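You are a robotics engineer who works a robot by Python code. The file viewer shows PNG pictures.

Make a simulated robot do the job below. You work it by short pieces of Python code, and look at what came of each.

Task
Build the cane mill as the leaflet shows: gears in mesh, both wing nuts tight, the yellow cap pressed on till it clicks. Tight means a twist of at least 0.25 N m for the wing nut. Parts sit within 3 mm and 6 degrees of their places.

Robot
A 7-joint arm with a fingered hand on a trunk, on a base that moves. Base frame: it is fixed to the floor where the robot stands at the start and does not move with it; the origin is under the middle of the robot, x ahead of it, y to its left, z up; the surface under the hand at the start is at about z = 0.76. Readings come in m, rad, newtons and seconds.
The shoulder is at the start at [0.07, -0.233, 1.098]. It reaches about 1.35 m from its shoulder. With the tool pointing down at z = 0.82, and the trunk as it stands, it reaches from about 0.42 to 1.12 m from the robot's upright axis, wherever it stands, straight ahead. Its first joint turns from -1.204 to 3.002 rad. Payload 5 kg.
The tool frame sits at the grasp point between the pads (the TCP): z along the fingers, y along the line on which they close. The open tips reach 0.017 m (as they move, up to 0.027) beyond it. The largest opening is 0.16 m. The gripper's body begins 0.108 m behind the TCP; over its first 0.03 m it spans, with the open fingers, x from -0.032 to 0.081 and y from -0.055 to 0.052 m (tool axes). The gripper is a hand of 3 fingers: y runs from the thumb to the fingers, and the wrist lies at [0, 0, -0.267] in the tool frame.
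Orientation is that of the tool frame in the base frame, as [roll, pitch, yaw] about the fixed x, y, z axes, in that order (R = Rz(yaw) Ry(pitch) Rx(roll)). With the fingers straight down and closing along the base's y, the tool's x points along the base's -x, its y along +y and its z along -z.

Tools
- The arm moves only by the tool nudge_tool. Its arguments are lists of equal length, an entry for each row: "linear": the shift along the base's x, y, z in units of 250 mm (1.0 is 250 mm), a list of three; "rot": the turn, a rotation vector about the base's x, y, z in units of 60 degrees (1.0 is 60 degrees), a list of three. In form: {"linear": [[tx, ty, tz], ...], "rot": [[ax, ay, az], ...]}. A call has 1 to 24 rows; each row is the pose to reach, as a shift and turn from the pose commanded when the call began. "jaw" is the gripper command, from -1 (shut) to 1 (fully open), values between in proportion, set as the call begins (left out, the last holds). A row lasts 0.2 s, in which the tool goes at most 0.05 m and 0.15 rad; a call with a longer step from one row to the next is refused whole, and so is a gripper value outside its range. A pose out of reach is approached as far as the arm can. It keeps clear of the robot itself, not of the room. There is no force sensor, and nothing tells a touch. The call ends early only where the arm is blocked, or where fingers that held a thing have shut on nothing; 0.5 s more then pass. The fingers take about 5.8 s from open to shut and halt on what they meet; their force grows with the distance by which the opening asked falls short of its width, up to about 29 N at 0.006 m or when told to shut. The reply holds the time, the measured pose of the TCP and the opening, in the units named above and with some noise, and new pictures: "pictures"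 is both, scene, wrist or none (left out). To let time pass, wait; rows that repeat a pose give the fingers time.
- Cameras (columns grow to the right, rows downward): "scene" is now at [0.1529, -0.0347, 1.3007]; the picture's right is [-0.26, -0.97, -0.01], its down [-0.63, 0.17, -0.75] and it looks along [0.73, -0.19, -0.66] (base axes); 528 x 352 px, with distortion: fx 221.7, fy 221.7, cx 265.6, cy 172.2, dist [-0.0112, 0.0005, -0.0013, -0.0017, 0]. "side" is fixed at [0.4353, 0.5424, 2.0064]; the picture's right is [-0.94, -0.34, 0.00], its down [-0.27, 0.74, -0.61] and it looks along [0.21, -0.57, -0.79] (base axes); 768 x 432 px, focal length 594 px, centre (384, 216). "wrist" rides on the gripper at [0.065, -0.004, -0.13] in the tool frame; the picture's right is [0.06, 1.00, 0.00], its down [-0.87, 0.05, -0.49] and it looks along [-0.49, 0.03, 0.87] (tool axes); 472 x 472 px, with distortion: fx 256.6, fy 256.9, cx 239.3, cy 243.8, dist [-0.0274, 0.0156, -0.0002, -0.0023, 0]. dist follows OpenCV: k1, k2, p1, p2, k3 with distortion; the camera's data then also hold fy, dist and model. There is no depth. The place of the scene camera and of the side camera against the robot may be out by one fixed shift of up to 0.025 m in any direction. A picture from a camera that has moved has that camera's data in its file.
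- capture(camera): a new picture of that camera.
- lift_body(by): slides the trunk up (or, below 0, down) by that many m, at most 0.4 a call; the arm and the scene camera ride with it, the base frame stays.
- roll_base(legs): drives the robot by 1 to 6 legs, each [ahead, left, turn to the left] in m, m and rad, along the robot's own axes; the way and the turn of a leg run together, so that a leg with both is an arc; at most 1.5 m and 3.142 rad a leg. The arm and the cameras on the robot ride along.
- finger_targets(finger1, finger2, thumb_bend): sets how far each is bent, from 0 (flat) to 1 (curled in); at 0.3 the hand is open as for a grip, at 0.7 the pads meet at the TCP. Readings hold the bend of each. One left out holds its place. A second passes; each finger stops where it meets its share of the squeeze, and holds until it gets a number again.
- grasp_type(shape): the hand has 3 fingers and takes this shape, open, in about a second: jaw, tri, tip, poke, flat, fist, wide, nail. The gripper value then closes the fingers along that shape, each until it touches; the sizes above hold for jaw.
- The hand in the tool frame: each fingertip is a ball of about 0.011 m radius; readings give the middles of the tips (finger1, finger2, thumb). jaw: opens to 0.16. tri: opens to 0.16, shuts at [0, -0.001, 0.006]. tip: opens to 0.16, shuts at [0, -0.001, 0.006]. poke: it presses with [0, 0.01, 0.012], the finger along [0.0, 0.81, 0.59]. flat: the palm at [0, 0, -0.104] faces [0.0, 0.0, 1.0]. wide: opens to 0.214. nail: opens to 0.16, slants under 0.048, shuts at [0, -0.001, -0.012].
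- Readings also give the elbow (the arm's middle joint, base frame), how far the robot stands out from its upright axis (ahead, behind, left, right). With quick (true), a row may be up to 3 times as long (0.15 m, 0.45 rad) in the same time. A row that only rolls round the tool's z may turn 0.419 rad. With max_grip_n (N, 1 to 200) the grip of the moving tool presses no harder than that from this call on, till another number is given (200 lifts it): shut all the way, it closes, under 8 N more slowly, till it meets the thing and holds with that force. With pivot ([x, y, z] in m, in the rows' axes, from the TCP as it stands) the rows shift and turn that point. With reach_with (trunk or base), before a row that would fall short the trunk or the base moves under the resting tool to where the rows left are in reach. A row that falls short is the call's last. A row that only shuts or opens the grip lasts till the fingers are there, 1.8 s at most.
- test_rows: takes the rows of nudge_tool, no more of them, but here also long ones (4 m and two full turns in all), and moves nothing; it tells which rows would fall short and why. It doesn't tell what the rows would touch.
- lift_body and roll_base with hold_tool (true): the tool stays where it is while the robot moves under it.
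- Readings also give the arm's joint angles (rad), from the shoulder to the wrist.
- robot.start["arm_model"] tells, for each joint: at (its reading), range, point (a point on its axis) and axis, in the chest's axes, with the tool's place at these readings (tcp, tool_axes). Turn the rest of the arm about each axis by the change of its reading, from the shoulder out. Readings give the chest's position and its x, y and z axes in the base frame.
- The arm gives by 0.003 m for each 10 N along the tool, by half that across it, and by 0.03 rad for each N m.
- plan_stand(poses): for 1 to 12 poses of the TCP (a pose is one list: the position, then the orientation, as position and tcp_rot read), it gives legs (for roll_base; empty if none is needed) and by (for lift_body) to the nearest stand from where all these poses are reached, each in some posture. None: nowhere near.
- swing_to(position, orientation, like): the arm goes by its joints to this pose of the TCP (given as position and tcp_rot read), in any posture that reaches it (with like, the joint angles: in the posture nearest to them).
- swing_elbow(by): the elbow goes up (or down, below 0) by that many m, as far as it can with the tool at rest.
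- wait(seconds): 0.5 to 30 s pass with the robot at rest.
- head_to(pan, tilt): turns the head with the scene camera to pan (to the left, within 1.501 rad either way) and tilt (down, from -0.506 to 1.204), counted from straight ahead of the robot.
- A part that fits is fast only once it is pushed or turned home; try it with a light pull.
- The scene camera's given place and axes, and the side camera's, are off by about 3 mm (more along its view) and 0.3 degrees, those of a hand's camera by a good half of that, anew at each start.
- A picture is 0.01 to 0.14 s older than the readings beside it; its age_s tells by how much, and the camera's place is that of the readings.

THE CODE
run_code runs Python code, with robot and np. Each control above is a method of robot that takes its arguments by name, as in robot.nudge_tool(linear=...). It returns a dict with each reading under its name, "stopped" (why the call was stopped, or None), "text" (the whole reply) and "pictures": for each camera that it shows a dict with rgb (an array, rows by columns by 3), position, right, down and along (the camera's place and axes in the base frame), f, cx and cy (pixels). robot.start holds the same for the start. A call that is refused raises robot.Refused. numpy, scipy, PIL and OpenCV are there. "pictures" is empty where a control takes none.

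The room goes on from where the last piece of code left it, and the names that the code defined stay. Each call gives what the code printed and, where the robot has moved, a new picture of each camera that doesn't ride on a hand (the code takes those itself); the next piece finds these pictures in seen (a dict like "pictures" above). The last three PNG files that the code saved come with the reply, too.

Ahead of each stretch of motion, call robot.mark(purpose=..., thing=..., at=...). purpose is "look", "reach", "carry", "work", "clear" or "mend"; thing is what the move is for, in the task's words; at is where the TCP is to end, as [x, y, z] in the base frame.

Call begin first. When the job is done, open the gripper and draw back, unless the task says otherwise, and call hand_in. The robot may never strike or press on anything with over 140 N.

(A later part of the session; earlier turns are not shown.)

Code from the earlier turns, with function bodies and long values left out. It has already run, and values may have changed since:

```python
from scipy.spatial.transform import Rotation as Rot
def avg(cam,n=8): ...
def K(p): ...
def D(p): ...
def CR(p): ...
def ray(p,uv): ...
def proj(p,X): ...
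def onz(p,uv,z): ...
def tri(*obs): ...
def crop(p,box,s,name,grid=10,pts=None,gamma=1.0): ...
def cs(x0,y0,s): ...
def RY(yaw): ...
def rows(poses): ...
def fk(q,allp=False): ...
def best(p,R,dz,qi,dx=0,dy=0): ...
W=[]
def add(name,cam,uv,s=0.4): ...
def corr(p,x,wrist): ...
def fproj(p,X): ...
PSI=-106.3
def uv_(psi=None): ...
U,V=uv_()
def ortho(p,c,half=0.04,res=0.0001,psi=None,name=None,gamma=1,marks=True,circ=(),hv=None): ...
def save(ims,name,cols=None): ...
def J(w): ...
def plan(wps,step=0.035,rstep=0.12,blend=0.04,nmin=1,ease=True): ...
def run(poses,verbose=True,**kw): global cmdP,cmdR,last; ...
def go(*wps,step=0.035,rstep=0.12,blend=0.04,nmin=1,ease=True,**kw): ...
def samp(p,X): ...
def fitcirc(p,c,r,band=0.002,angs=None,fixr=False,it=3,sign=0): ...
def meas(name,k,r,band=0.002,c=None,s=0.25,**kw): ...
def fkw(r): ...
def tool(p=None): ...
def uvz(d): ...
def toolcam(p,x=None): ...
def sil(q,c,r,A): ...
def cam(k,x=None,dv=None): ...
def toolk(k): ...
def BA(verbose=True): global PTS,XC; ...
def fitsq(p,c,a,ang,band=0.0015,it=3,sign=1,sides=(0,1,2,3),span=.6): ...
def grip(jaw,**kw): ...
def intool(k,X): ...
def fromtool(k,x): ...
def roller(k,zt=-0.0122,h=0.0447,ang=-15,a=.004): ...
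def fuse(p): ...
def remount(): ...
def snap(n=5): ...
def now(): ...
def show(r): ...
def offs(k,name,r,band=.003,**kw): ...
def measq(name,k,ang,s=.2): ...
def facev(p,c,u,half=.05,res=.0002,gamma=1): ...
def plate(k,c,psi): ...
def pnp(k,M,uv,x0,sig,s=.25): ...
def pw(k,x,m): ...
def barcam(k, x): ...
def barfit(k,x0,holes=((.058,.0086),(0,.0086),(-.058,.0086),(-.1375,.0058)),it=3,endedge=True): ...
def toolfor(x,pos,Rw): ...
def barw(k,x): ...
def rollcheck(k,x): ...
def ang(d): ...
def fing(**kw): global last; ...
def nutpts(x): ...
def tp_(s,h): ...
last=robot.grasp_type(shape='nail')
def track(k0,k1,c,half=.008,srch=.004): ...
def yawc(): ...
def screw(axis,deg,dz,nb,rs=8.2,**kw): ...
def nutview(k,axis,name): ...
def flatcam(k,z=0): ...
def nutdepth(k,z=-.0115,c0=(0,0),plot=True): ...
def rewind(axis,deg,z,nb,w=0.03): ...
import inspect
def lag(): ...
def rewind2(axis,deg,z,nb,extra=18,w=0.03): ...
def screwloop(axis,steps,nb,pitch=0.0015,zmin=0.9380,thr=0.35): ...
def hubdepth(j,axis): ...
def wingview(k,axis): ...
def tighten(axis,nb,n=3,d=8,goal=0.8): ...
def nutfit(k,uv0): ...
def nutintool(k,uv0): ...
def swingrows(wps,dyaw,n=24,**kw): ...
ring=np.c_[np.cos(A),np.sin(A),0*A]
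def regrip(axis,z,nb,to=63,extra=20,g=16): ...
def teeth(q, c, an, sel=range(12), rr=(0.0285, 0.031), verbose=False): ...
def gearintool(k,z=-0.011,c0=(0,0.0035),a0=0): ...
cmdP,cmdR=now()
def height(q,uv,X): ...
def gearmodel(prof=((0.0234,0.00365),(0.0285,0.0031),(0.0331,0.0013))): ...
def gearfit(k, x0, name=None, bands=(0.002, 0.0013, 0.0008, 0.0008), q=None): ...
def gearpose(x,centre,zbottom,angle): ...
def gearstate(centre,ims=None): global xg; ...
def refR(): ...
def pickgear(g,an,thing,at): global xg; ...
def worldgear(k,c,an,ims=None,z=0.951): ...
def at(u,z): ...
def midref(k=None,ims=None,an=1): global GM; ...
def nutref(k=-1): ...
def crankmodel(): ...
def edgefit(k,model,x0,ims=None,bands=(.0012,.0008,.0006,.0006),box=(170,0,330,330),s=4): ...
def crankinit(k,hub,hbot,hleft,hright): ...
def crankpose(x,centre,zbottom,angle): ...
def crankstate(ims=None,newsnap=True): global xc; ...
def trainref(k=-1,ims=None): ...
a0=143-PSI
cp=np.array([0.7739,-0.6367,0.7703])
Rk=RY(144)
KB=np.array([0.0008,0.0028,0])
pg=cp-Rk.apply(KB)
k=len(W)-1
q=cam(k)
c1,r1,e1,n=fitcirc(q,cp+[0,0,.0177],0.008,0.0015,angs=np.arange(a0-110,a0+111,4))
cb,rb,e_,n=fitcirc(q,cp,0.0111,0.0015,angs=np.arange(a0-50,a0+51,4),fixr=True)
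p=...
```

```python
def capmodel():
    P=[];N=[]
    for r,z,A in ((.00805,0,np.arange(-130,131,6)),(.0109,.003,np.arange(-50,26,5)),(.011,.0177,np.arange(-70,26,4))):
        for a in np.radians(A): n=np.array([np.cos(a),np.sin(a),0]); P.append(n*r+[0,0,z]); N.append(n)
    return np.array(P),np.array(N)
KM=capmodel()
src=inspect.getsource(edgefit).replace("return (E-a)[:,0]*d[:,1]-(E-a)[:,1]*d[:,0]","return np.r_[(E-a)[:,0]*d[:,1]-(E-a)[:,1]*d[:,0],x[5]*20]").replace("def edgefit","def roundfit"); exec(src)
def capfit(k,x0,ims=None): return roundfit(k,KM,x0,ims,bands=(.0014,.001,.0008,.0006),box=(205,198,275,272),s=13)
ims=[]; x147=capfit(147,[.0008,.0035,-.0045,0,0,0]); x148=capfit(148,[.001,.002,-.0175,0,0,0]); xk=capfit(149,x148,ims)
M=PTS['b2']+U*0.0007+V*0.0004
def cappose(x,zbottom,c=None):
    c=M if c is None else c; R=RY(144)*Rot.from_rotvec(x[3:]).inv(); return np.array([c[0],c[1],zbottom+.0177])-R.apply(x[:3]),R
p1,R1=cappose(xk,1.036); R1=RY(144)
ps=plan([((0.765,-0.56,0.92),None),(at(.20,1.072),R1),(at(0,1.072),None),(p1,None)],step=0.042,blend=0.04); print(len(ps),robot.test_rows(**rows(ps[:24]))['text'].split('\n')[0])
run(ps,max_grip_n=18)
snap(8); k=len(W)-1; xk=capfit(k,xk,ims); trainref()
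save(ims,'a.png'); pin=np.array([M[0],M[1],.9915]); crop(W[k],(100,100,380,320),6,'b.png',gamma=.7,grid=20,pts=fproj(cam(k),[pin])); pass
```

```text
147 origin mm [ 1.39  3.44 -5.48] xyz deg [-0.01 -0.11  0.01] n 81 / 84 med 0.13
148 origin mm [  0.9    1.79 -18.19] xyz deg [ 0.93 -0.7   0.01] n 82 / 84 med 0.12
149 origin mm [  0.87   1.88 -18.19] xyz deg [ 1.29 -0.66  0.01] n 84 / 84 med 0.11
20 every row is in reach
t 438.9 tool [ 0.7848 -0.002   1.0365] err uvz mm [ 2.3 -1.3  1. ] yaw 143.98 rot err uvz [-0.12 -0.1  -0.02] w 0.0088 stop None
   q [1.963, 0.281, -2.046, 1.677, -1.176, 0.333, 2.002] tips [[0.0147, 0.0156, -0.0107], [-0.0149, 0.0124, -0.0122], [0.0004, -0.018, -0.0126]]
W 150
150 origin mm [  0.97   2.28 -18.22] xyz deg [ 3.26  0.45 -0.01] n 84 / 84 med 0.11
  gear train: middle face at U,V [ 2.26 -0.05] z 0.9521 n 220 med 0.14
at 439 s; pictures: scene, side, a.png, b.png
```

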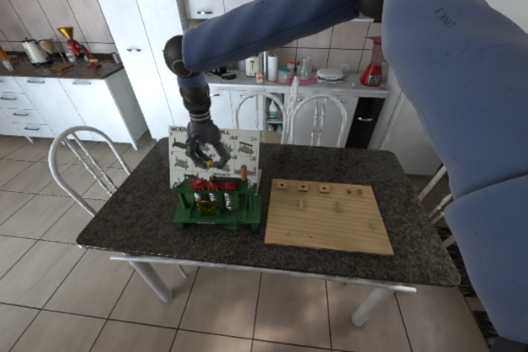

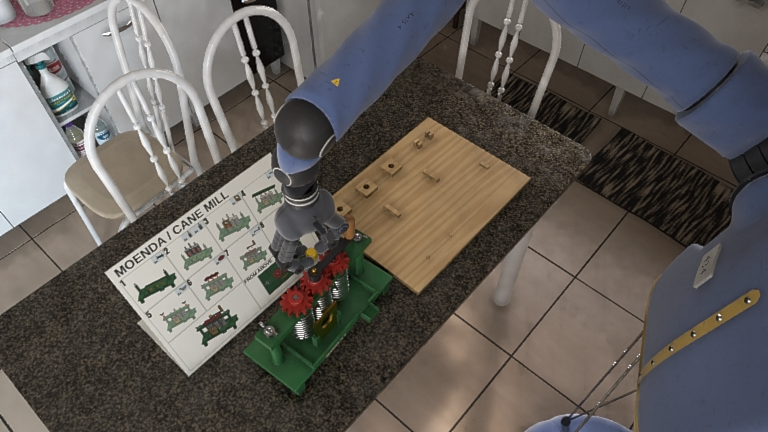

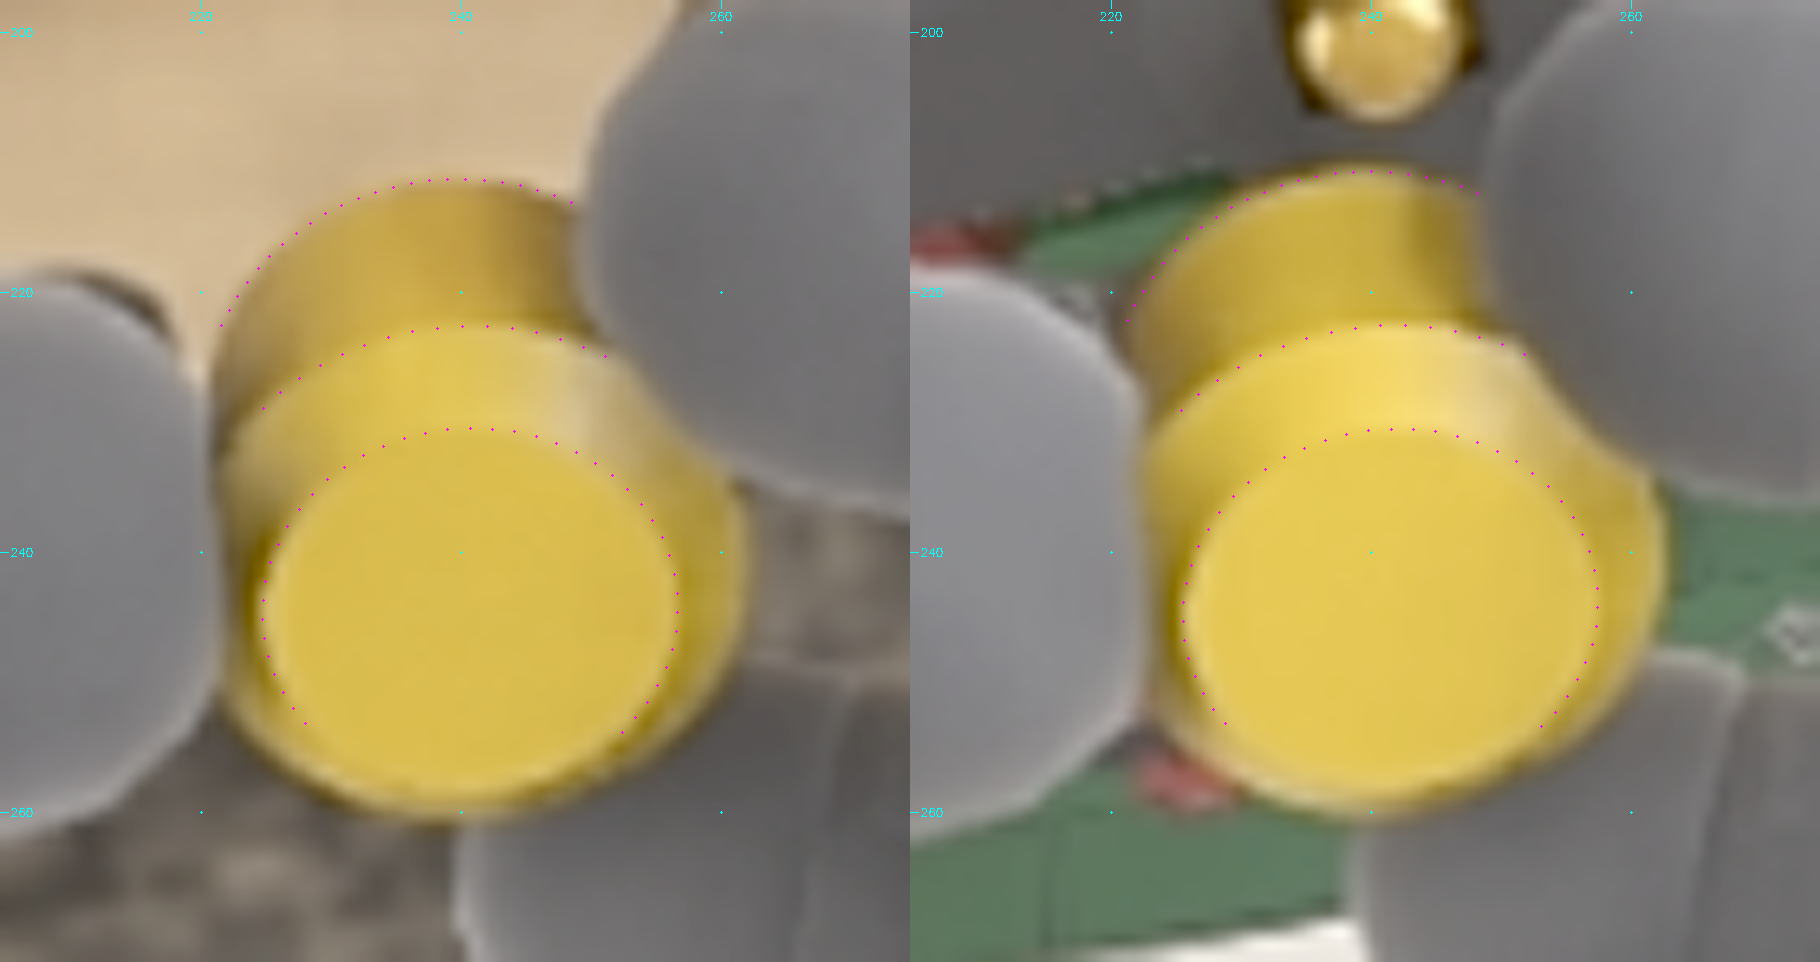

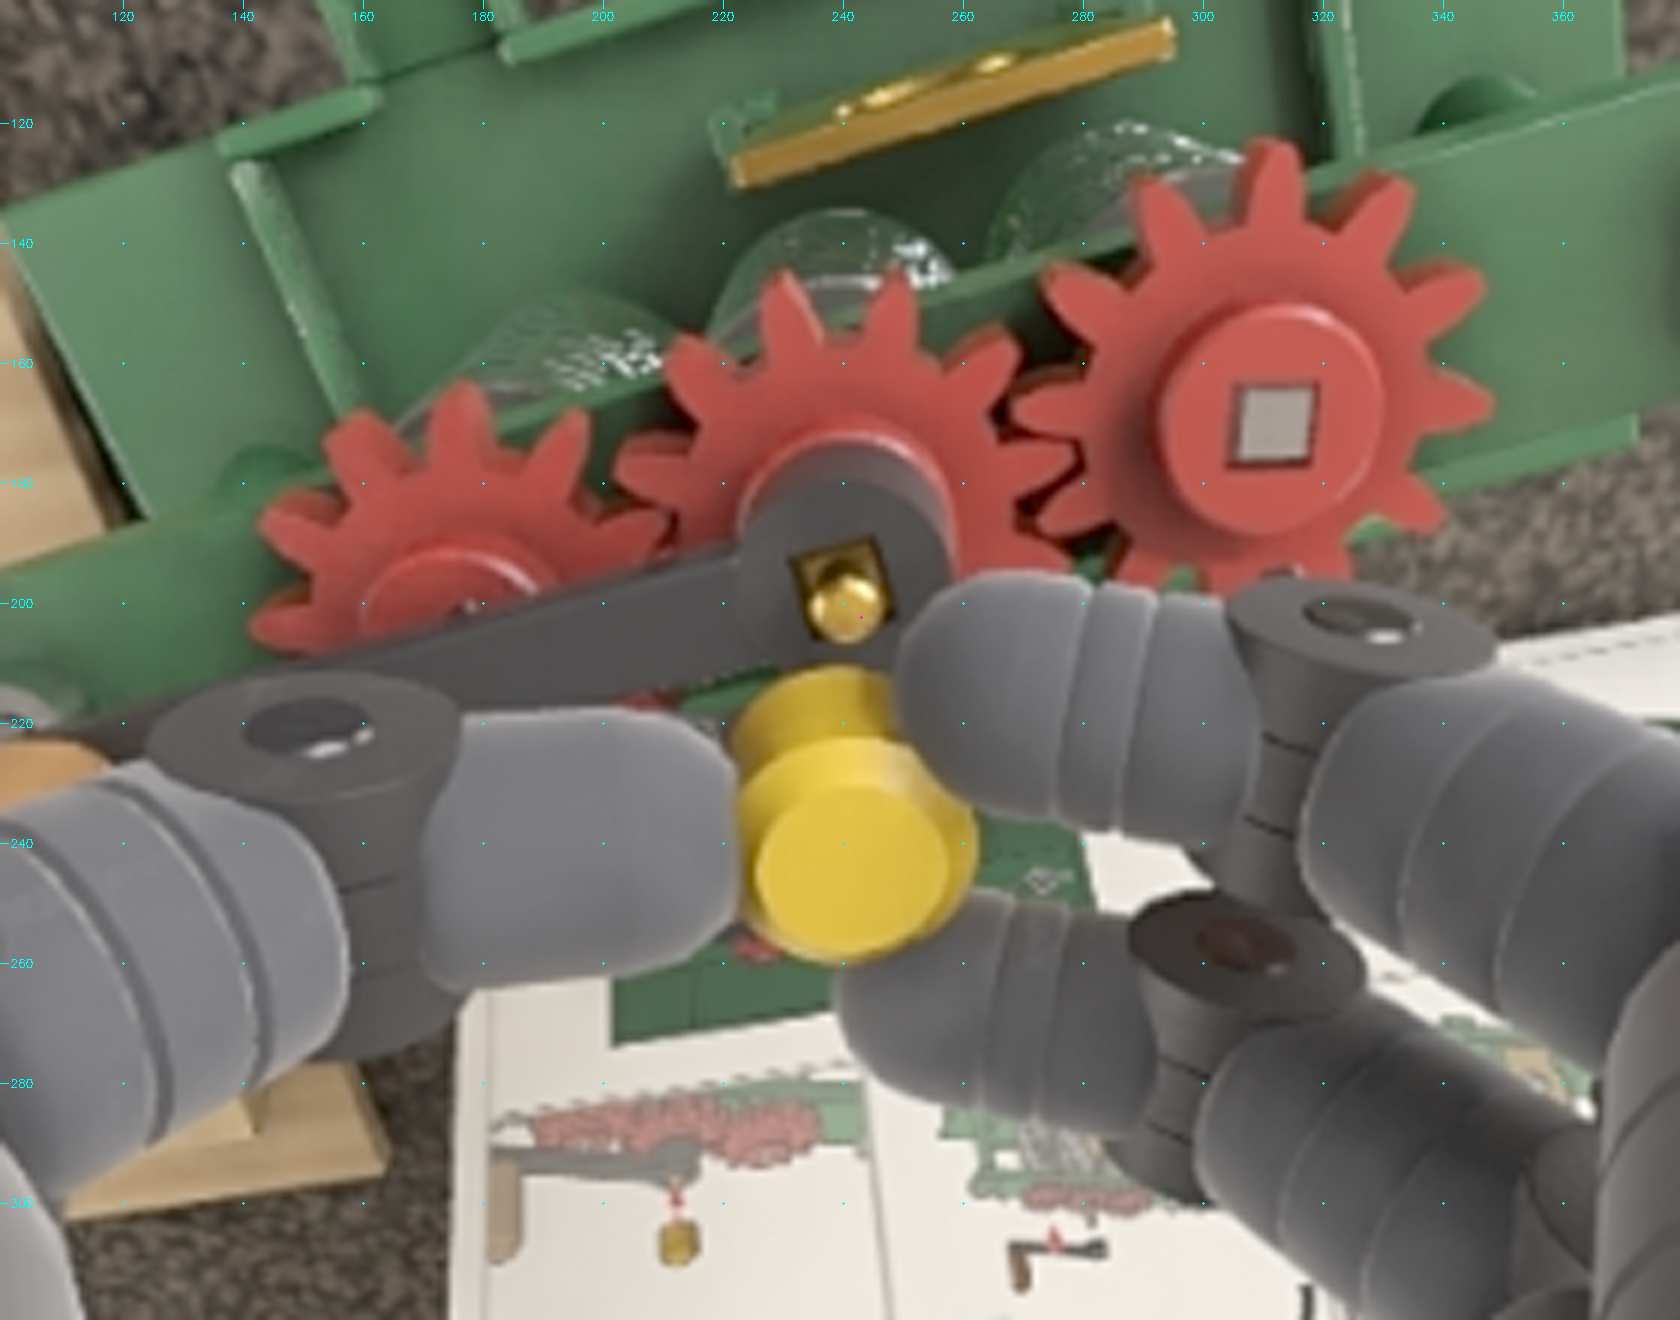

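```python
o=trainref(150); q=cam(150)
pt=onz(q,(240.4,202.2),o[2]+0.0391); print('pin vs gear',uvz(pt-PTS['b2']*[1,1,0]-o)*1e3)
c,r,e_,n=fitcirc(q,PTS['b2']*[1,1,0]+o+[0,0,.0292],.0138,.001,angs=range(170,330,4)); print('hub',uvz(c-PTS['b2']*[1,1,0]-o)*1e3,r,e_)
o5=trainref(145); print('145',uvz(onz(cam(145),(230.5,284.8),o5[2]+.0391)-PTS['b2']*[1,1,0]-o5)*1e3)
o7=trainref(127); c,r,e_,n=fitcirc(cam(127),PTS['b2']*[1,1,0]+o7+[0,0,.038],.0042,.0008,sign=-1); print('127',uvz(c-PTS['b2']*[1,1,0]-o7)*1e3,r,e_)
def capstate(ims=None):
    global xk
    snap(6); k=len(W)-1; xk=capfit(k,xk,ims); P_,R_=toolk(k); Rw=R_*Rot.from_rotvec(xk[3:])
    b=P_+R_.apply(xk[:3])+Rw.apply([0,0,.0177]); up=Rw.apply([0,0,-1]); o=trainref(k); d=b-PTS['b2']*[1,1,0]-o
    print('cap bottom vs middle gear face U,V,Z mm',(uvz(d)*1e3).round(2),'lean U,V deg',np.degrees(uvz(up)[:2]).round(1)); return d
M=PTS['b2']+U*0.0012+V*0.0003
p1,R1=cappose(xk,0.996)
go((p1,R1),step=0.014)
ims=[]; d=capstate(ims); save(ims,'a.png')
```

```text
gear train: middle face at U,V [ 2.26 -0.05] z 0.9521 n 220 med 0.14
pin vs gear [ 0.3444 -0.0949 39.1   ]
hub [ 0.9186  0.1399 29.2   ] 0.0142179800568527 0.06394462888333671
  gear train: middle face at U,V [ 0.04 -0.22] z 0.9522 n 230 med 0.14
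145 [ 0.2494 -0.1255 39.1   ]
  gear train: middle face at U,V [0.51 0.83] z 0.9518 n 258 med 0.13
127 [-0.0087 -0.3231 38.    ] 0.0040178007619085234 0.052965070230721716
t 440.3 tool [0.787  0.0005 0.9951] err uvz mm [-1.  -0.3 -0.3] yaw 143.88 rot err uvz [-0.3   0.06 -0.1 ] w 0.0084 stop None
   q [1.911, 0.309, -2.058, 1.709, -1.105, 0.239, 2.019] tips [[0.0147, 0.0156, -0.0107], [-0.0149, 0.0124, -0.0122], [0.0004, -0.018, -0.0126]]
W 151
151 origin mm [  0.87   2.1  -17.79] xyz deg [ 3.06  0.44 -0.01] n 84 / 84 med 0.11
  gear train: middle face at U,V [1.29 0.88] z 0.9519 n 182 med 0.16
cap bottom vs middle gear face U,V,Z mm [-1.01 -0.82 43.38] lean U,V deg [0.2 0.2]
at 440 s; pictures: scene, side, a.png
```

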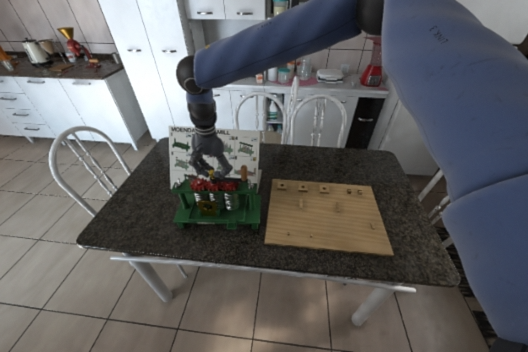

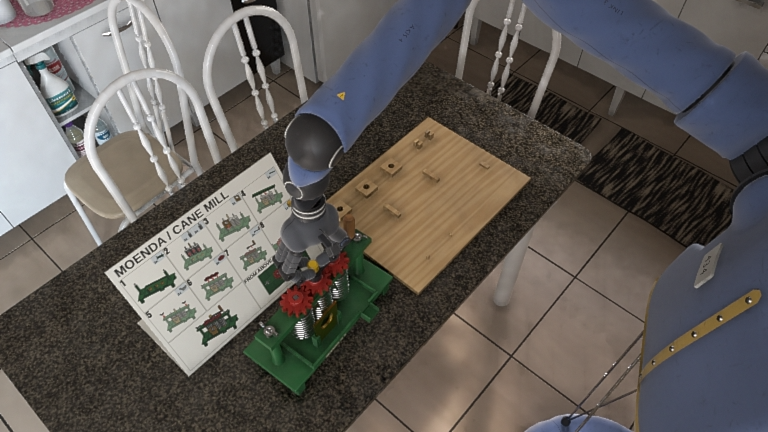

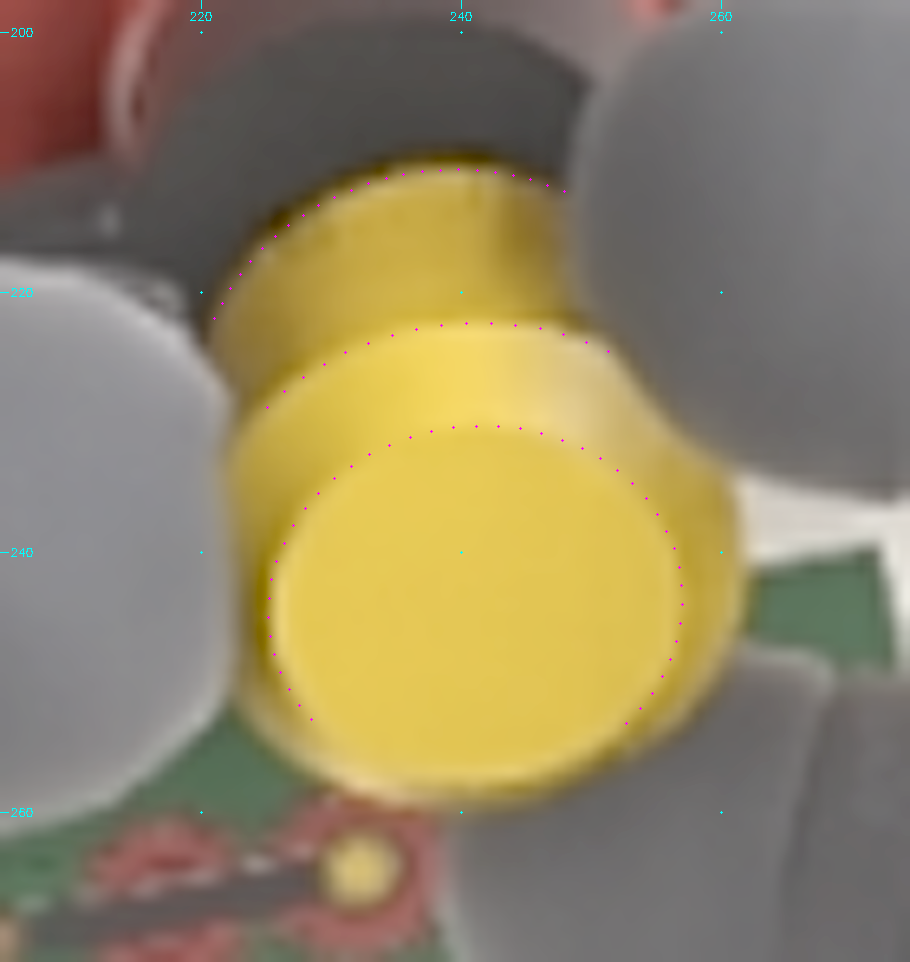

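```python
p=cmdP+U*0.0008+V*0.0005; p[2]-=0.002
go((p,None),step=0.002,nmin=2)
d=capstate()
```

```text
t 441.1 tool [ 0.7873 -0.0005  0.9935] err uvz mm [-1.  -0.2  0.1] yaw 143.96 rot err uvz [-0.34  0.02 -0.03] w 0.0084 stop None
   q [1.908, 0.312, -2.058, 1.709, -1.103, 0.236, 2.016] tips [[0.0147, 0.0156, -0.0107], [-0.0149, 0.0124, -0.0122], [0.0004, -0.018, -0.0126]]
W 152
152 origin mm [  0.87   2.1  -17.78] xyz deg [ 3.03  0.49 -0.01] n 84 / 84 med 0.1
  gear train: middle face at U,V [0.78 0.67] z 0.9525 n 189 med 0.18
cap bottom vs middle gear face U,V,Z mm [ 0.36 -0.06 41.11] lean U,V deg [0.2 0.3]
at 441 s; pictures: scene, side
```

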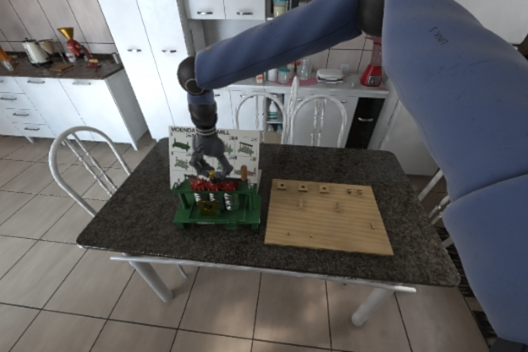

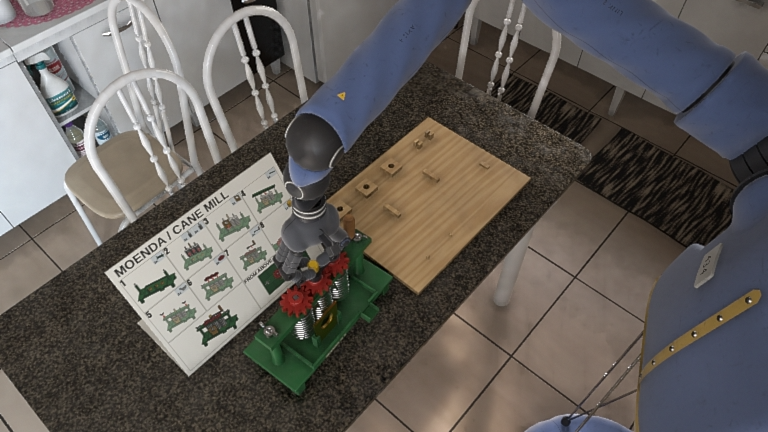

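```python
p=cmdP.copy()
run([(p+[0,0,-d],cmdR) for d in (0.0015,0.003,0.0045,0.0063,0.008)])
ims=[]; d=capstate(ims); save(ims,'a.png')
```

```text
t 442.6 tool [ 0.7891 -0.0008  0.9852] err uvz mm [-1.2  1.5 -0.2] yaw 144.01 rot err uvz [-0.32  0.05  0.03] w 0.009 stop None
   q [1.897, 0.309, -2.059, 1.703, -1.1, 0.229, 2.012] tips [[0.0152, 0.0154, -0.0122], [-0.0149, 0.0124, -0.0122], [0.0004, -0.018, -0.0126]]
W 153
153 origin mm [  0.61   2.07 -18.2 ] xyz deg [ 3.48  1.34 -0.04] n 84 / 84 med 0.1
  gear train: middle face at U,V [1.13 1.59] z 0.9520 n 180 med 0.24
cap bottom vs middle gear face U,V,Z mm [-0.08  0.7  33.71] lean U,V deg [0.1 1.2]
at 443 s; pictures: scene, side, a.png
```

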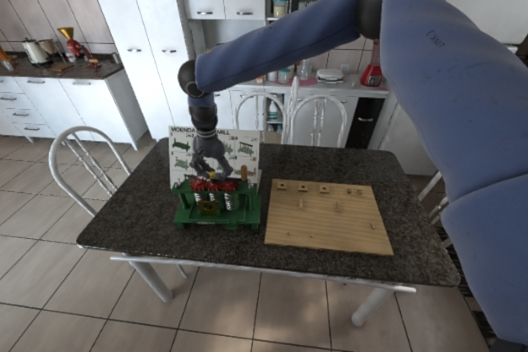

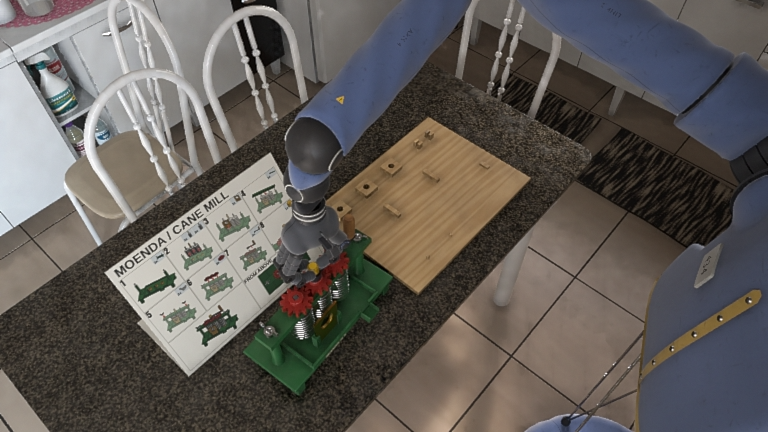

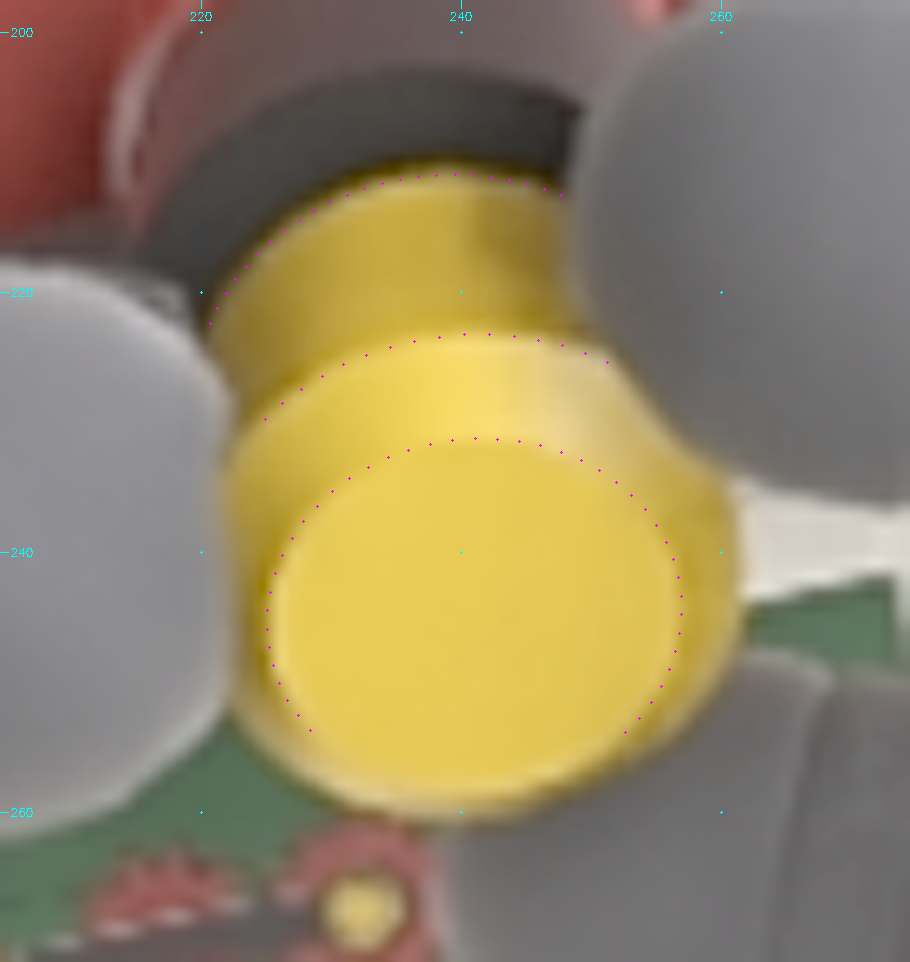

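```python
import inspect
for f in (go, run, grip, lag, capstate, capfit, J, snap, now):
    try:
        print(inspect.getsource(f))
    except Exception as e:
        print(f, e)
print(cmdP, now()[0], lag())
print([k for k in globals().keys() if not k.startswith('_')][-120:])
```

```text
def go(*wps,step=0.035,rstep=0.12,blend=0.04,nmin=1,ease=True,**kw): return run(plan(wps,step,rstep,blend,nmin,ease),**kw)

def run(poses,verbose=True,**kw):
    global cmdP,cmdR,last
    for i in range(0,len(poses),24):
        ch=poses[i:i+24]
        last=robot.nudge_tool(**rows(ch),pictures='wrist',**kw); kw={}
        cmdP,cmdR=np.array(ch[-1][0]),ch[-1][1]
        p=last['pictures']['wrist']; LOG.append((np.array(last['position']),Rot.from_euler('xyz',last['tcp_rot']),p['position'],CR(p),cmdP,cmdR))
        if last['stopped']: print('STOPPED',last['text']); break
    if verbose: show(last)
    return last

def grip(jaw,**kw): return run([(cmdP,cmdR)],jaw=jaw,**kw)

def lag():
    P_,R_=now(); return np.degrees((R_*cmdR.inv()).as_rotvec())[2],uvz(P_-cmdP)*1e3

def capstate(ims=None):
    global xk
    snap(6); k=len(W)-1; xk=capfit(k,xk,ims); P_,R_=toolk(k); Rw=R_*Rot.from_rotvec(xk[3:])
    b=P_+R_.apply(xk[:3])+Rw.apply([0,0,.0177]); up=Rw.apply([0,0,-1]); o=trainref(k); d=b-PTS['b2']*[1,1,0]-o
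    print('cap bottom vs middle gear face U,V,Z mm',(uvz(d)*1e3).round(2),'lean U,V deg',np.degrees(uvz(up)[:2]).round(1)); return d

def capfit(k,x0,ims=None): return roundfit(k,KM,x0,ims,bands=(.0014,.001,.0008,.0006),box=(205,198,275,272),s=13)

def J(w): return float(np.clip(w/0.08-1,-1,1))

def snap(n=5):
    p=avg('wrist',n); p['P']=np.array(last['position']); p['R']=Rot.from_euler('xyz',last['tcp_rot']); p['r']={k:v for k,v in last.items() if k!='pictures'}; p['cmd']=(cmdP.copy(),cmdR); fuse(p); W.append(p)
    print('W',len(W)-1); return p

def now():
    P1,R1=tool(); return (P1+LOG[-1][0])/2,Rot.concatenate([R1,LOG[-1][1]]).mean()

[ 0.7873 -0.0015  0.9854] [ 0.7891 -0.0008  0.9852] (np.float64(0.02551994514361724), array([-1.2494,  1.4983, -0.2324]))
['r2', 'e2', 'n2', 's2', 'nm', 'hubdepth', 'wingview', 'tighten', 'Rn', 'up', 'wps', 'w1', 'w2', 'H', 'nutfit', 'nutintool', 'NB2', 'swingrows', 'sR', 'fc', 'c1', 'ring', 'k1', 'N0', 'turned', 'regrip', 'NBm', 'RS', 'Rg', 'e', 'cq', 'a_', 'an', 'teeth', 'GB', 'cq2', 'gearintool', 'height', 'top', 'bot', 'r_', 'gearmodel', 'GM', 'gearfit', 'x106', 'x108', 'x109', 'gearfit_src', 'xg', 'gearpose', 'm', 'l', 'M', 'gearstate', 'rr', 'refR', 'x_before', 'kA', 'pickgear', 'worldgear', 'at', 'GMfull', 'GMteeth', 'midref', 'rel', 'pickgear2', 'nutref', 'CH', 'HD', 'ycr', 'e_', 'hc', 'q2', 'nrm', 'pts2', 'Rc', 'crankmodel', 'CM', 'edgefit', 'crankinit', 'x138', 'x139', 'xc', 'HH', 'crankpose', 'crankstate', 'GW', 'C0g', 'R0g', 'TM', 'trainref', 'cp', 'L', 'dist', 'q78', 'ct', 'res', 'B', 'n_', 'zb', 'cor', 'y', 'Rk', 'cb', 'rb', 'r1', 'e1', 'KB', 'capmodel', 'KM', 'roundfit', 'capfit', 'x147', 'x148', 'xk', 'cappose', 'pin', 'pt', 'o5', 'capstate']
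at 443 s; pictures: none, as the robot has not moved
```

```python
ims=[]
d=capstate(ims)
crop(W[-1],(140,140,340,340),5,'c.png')
save(ims,'f.png',1)
print({k:v for k,v in last.items() if k not in('pictures','text')})
```

```text
W 154
154 origin mm [  0.64   2.07 -18.24] xyz deg [ 3.51  1.32 -0.04] n 84 / 84 med 0.11
  gear train: middle face at U,V [1.13 1.6 ] z 0.9521 n 180 med 0.24
cap bottom vs middle gear face U,V,Z mm [-0.08  0.67 33.73] lean U,V deg [0.1 1.2]
{'stopped': None, 't': 442.6, 'position': [0.7895, -0.0007, 0.9852], 'tcp_rot': [3.087, 0.002, 2.514], 'grip_width': 0.009, 'shape': 'nail', 'bend': [0.73, 0.74, 0.58], 'fingertips': [[0.0152, 0.0154, -0.0122], [-0.0149, 0.0124, -0.0122], [0.0004, -0.018, -0.0126]], 'joint angles': [1.897, 0.309, -2.059, 1.703, -1.1, 0.229, 2.012], 'elbow': [0.5936, -0.3734, 1.5051], "joints allow a turn about the tool's z of": [1.047, -5.236], 'trunk travel left (down, up)': [-0.736, 0.204], 'robot x, y, heading': [-0.0007, 0.0023, -0.002], 'stands out': [0.855, 0.28, 0.28, 0.466], 'chest position': [0.0069, -0.0035, 1.3466], 'chest axes': [[1.0, 0.0, -0.0052], [0.0, 1.0, 0.0024], [0.0052, -0.0024, 1.0]], 'head pan, tilt': [-0.262, 0.714]}
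at 443 s; pictures: c.png, f.png
```

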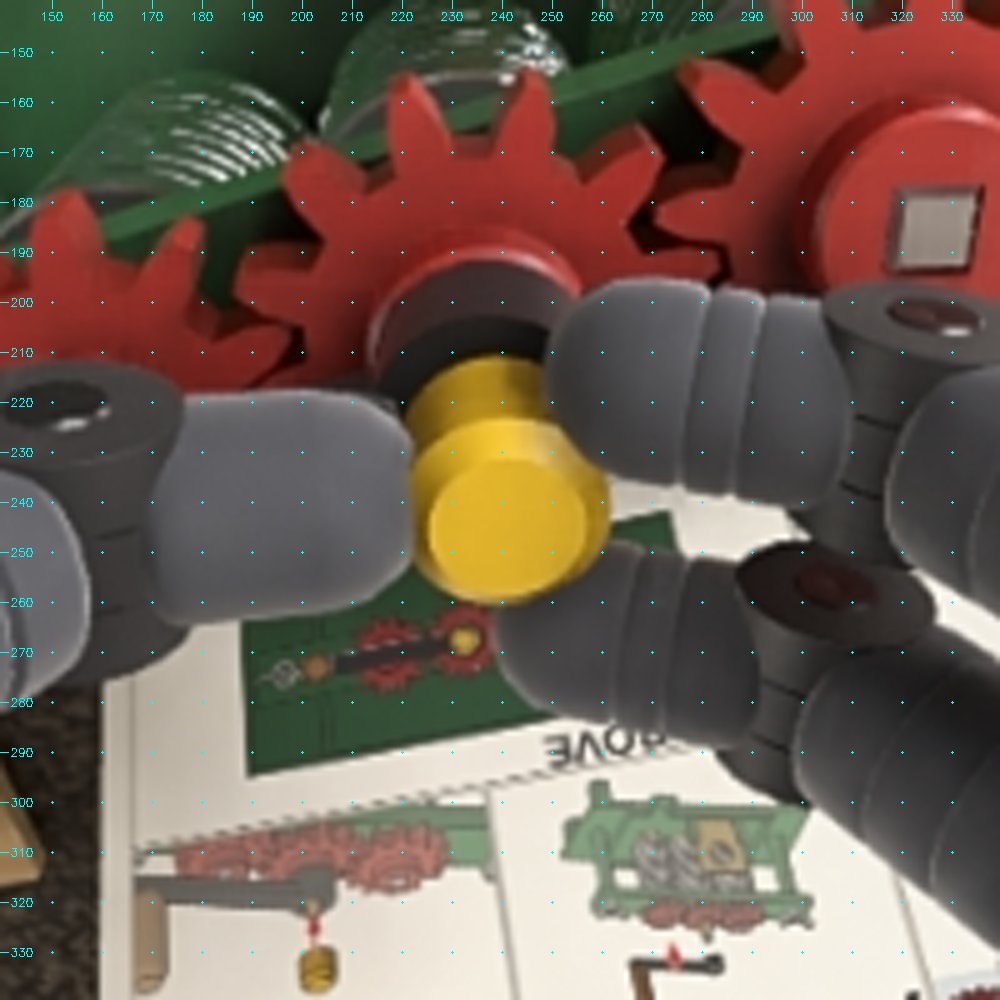

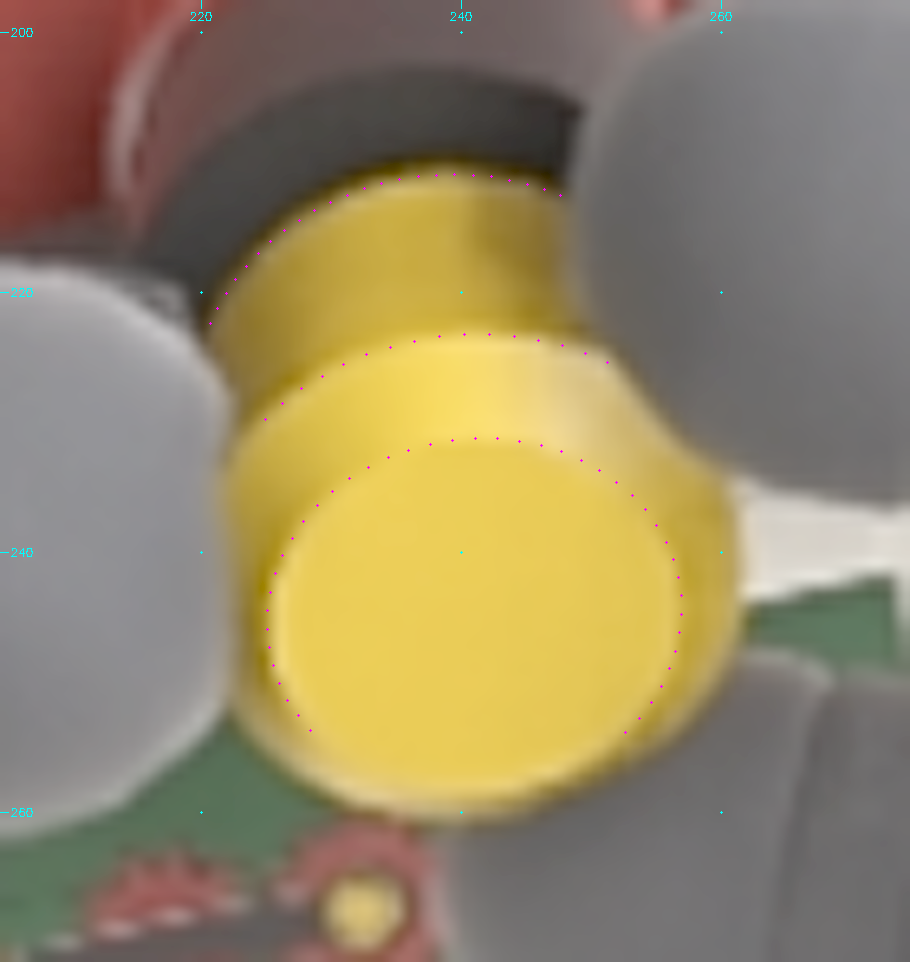

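```python
Uv=np.array([np.cos(np.radians(-106.3)),np.sin(np.radians(-106.3)),0]); Vv=np.array([-Uv[1],Uv[0],0])
print(uvz(Uv),uvz(Vv))
tgt=cmdP-0.0005*Vv+[0,0,-0.008]
robot.mark(purpose='work',thing='yellow cap',at=[float(v) for v in tgt])
go((tgt,None),step=0.002,nmin=5,jaw=-1,max_grip_n=25)
print(lag())
ims=[]
d=capstate(ims)
crop(W[-1],(140,140,340,340),5,'c.png')
save(ims,'f.png',1)
```

```text
[ 1. -0.  0.] [-0.  1.  0.]
t 444.2 tool [ 0.7871 -0.0003  0.9806] err uvz mm [-1.1  0.   3.2] yaw 143.89 rot err uvz [-0.19  0.2  -0.09] w 0.0095 stop None
   q [1.89, 0.311, -2.059, 1.705, -1.096, 0.218, 2.014] tips [[0.0152, 0.0154, -0.0122], [-0.0149, 0.0124, -0.0122], [-0.0001, -0.0172, -0.0136]]
(np.float64(-0.09192388543771128), array([-1.1001,  0.0397,  3.2254]))
W 155
155 origin mm [  0.97   2.85 -19.38] xyz deg [ 6.57  0.75 -0.04] n 83 / 84 med 0.11
  gear train: middle face at U,V [0.99 0.32] z 0.9518 n 177 med 0.18
cap bottom vs middle gear face U,V,Z mm [ 0.38 -0.24 30.71] lean U,V deg [-2.8  1.6]
at 444 s; pictures: scene, side, c.png, f.png
```

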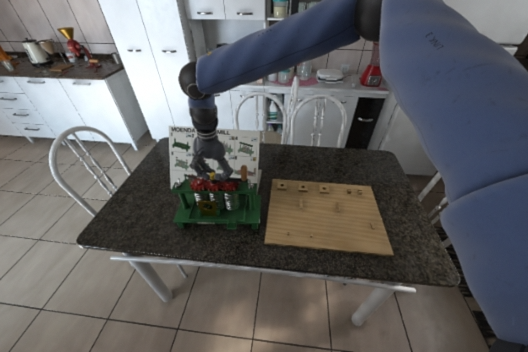

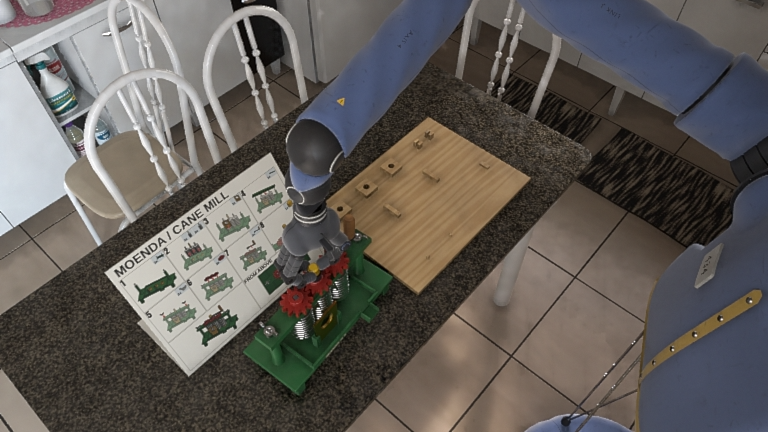

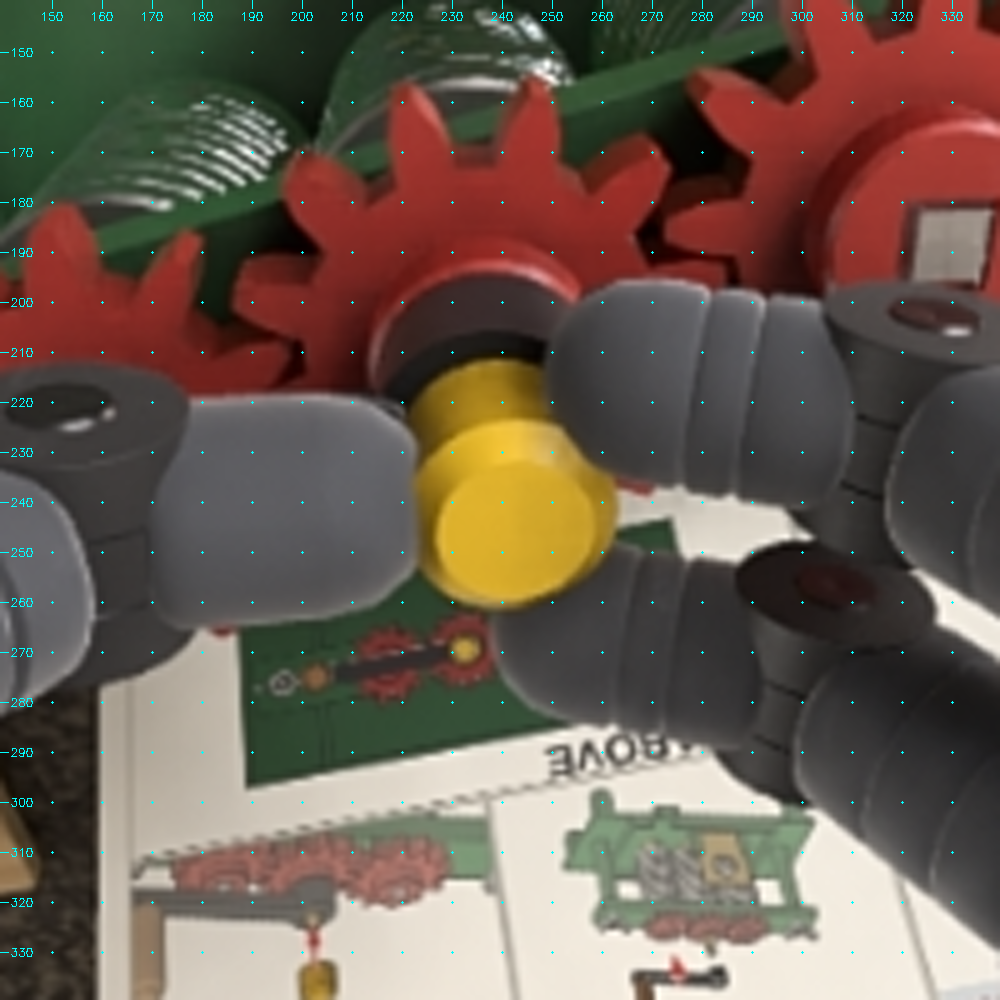

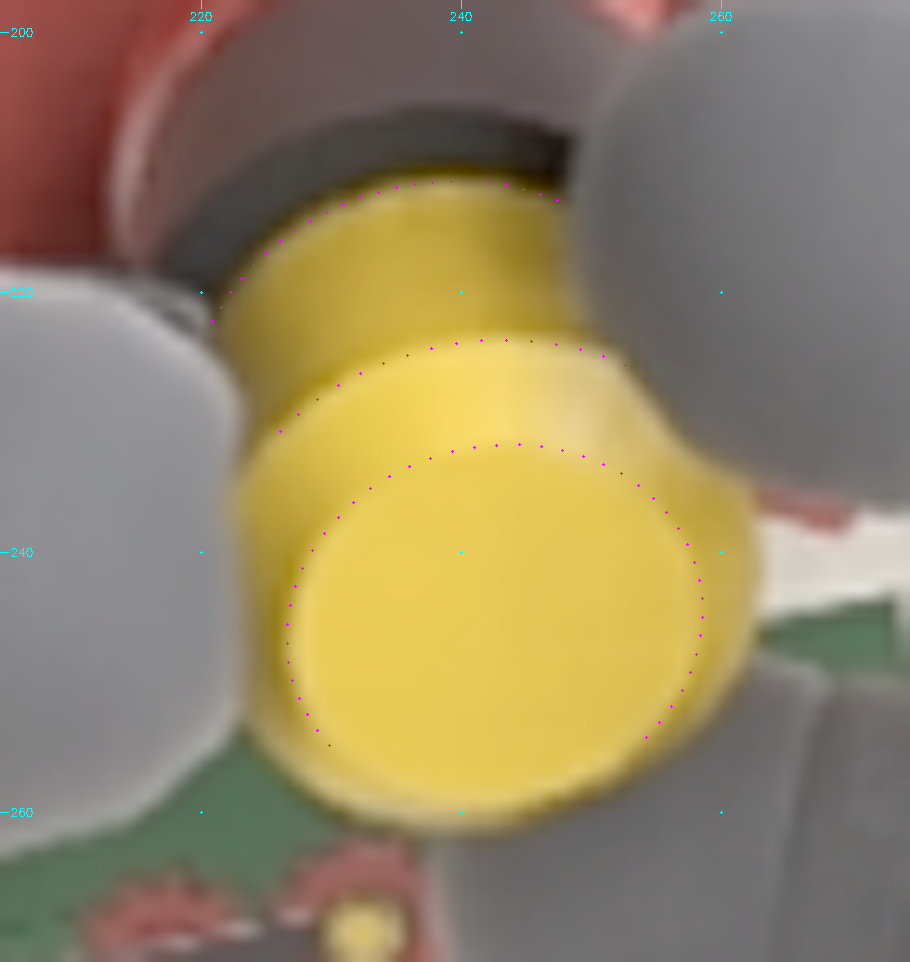

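```python
P0=cmdP.copy()
yt=cmdR.apply([0,1,0]); yt[2]=0
above=np.array([P0[0],P0[1],1.006])+0.002*yt
robot.mark(purpose='work',thing='yellow cap',at=[float(v) for v in above])
run([(P0+[0,0,0.001],cmdR),(P0+[0,0,0.002],cmdR),(P0+[0,0,0.004],cmdR),(P0+[0,0,0.010],cmdR),(P0+[0,0,0.019]+0.0005*yt,cmdR),(above-[0,0,0.003]-0.0005*yt,cmdR),(above,cmdR)],jaw=J(0.022))
snap(6)
crop(W[-1],(140,140,340,340),5,'c.png')
```

```text
t 446.1 tool [0.7875 0.0012 1.0063] err uvz mm [-0.8 -0.7  0.3] yaw 143.94 rot err uvz [-0.27  0.07 -0.04] w 0.0225 stop None
   q [1.925, 0.311, -2.051, 1.707, -1.114, 0.255, 2.018] tips [[0.0153, 0.0215, -0.0127], [-0.0153, 0.0217, -0.0118], [-0.0002, -0.0234, -0.0143]]
W 156
at 446 s; pictures: scene, side, c.png
```

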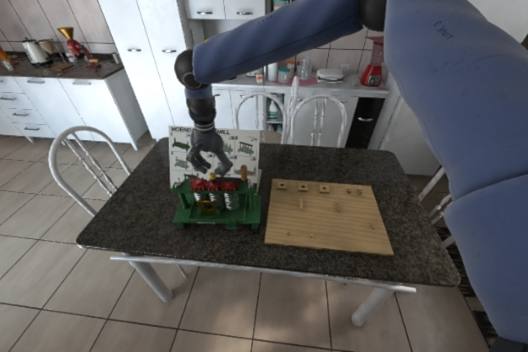

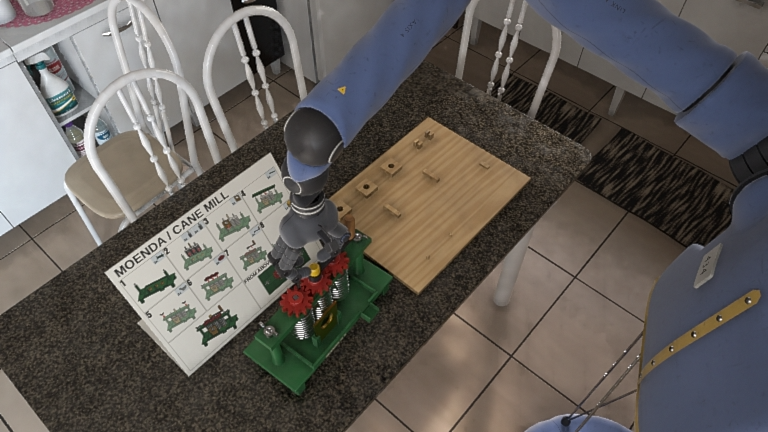

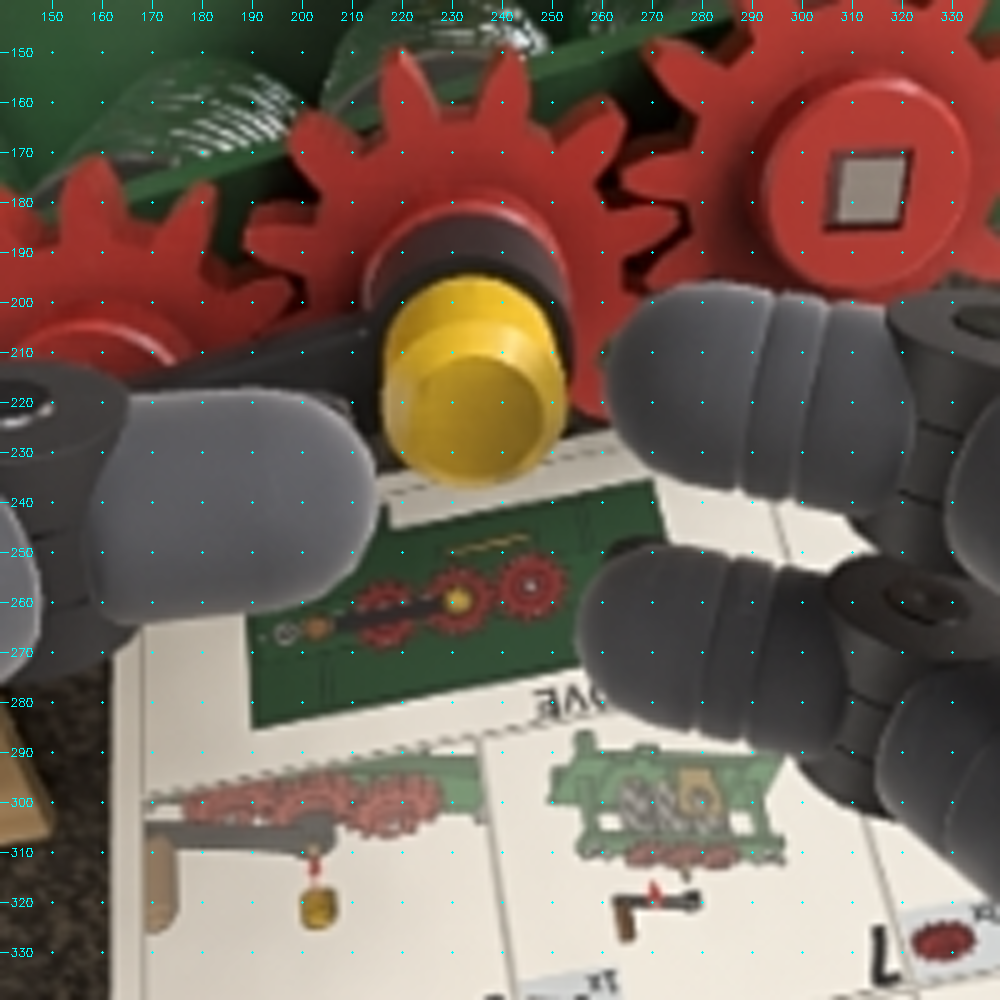

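```python
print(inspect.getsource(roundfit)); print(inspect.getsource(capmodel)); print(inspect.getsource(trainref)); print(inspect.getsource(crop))
def capfree(k,ims=None,box=(205,175,265,245)):
    P_,R_=toolk(k); o=trainref(k); c=PTS['b2']*[1,1,0]+o
    x0=np.r_[R_.inv().apply(c+[0,0,0.0297+0.0177]-P_),np.radians([3,0,0])]
    x=roundfit(k,KM,x0,ims,bands=(.0014,.001,.0008,.0006),box=box,s=13)
    Rw=R_*Rot.from_rotvec(x[3:]); b=P_+R_.apply(x[:3])+Rw.apply([0,0,.0177]); up=Rw.apply([0,0,-1])
    print('cap bottom vs gear face',(uvz(b-c)*1e3).round(2),'lean',np.degrees(uvz(up)[:2]).round(1),'top in world',(P_+R_.apply(x[:3])).round(4),'tcp',P_.round(4))
    return x
ims=[]; x156=capfree(156,ims); save(ims,'f.png',1)
```

```text
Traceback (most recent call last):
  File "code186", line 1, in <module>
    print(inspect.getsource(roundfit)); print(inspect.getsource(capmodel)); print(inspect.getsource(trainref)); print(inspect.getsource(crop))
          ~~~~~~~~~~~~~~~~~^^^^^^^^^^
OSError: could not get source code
at 446 s; pictures: none, as the robot has not moved
```

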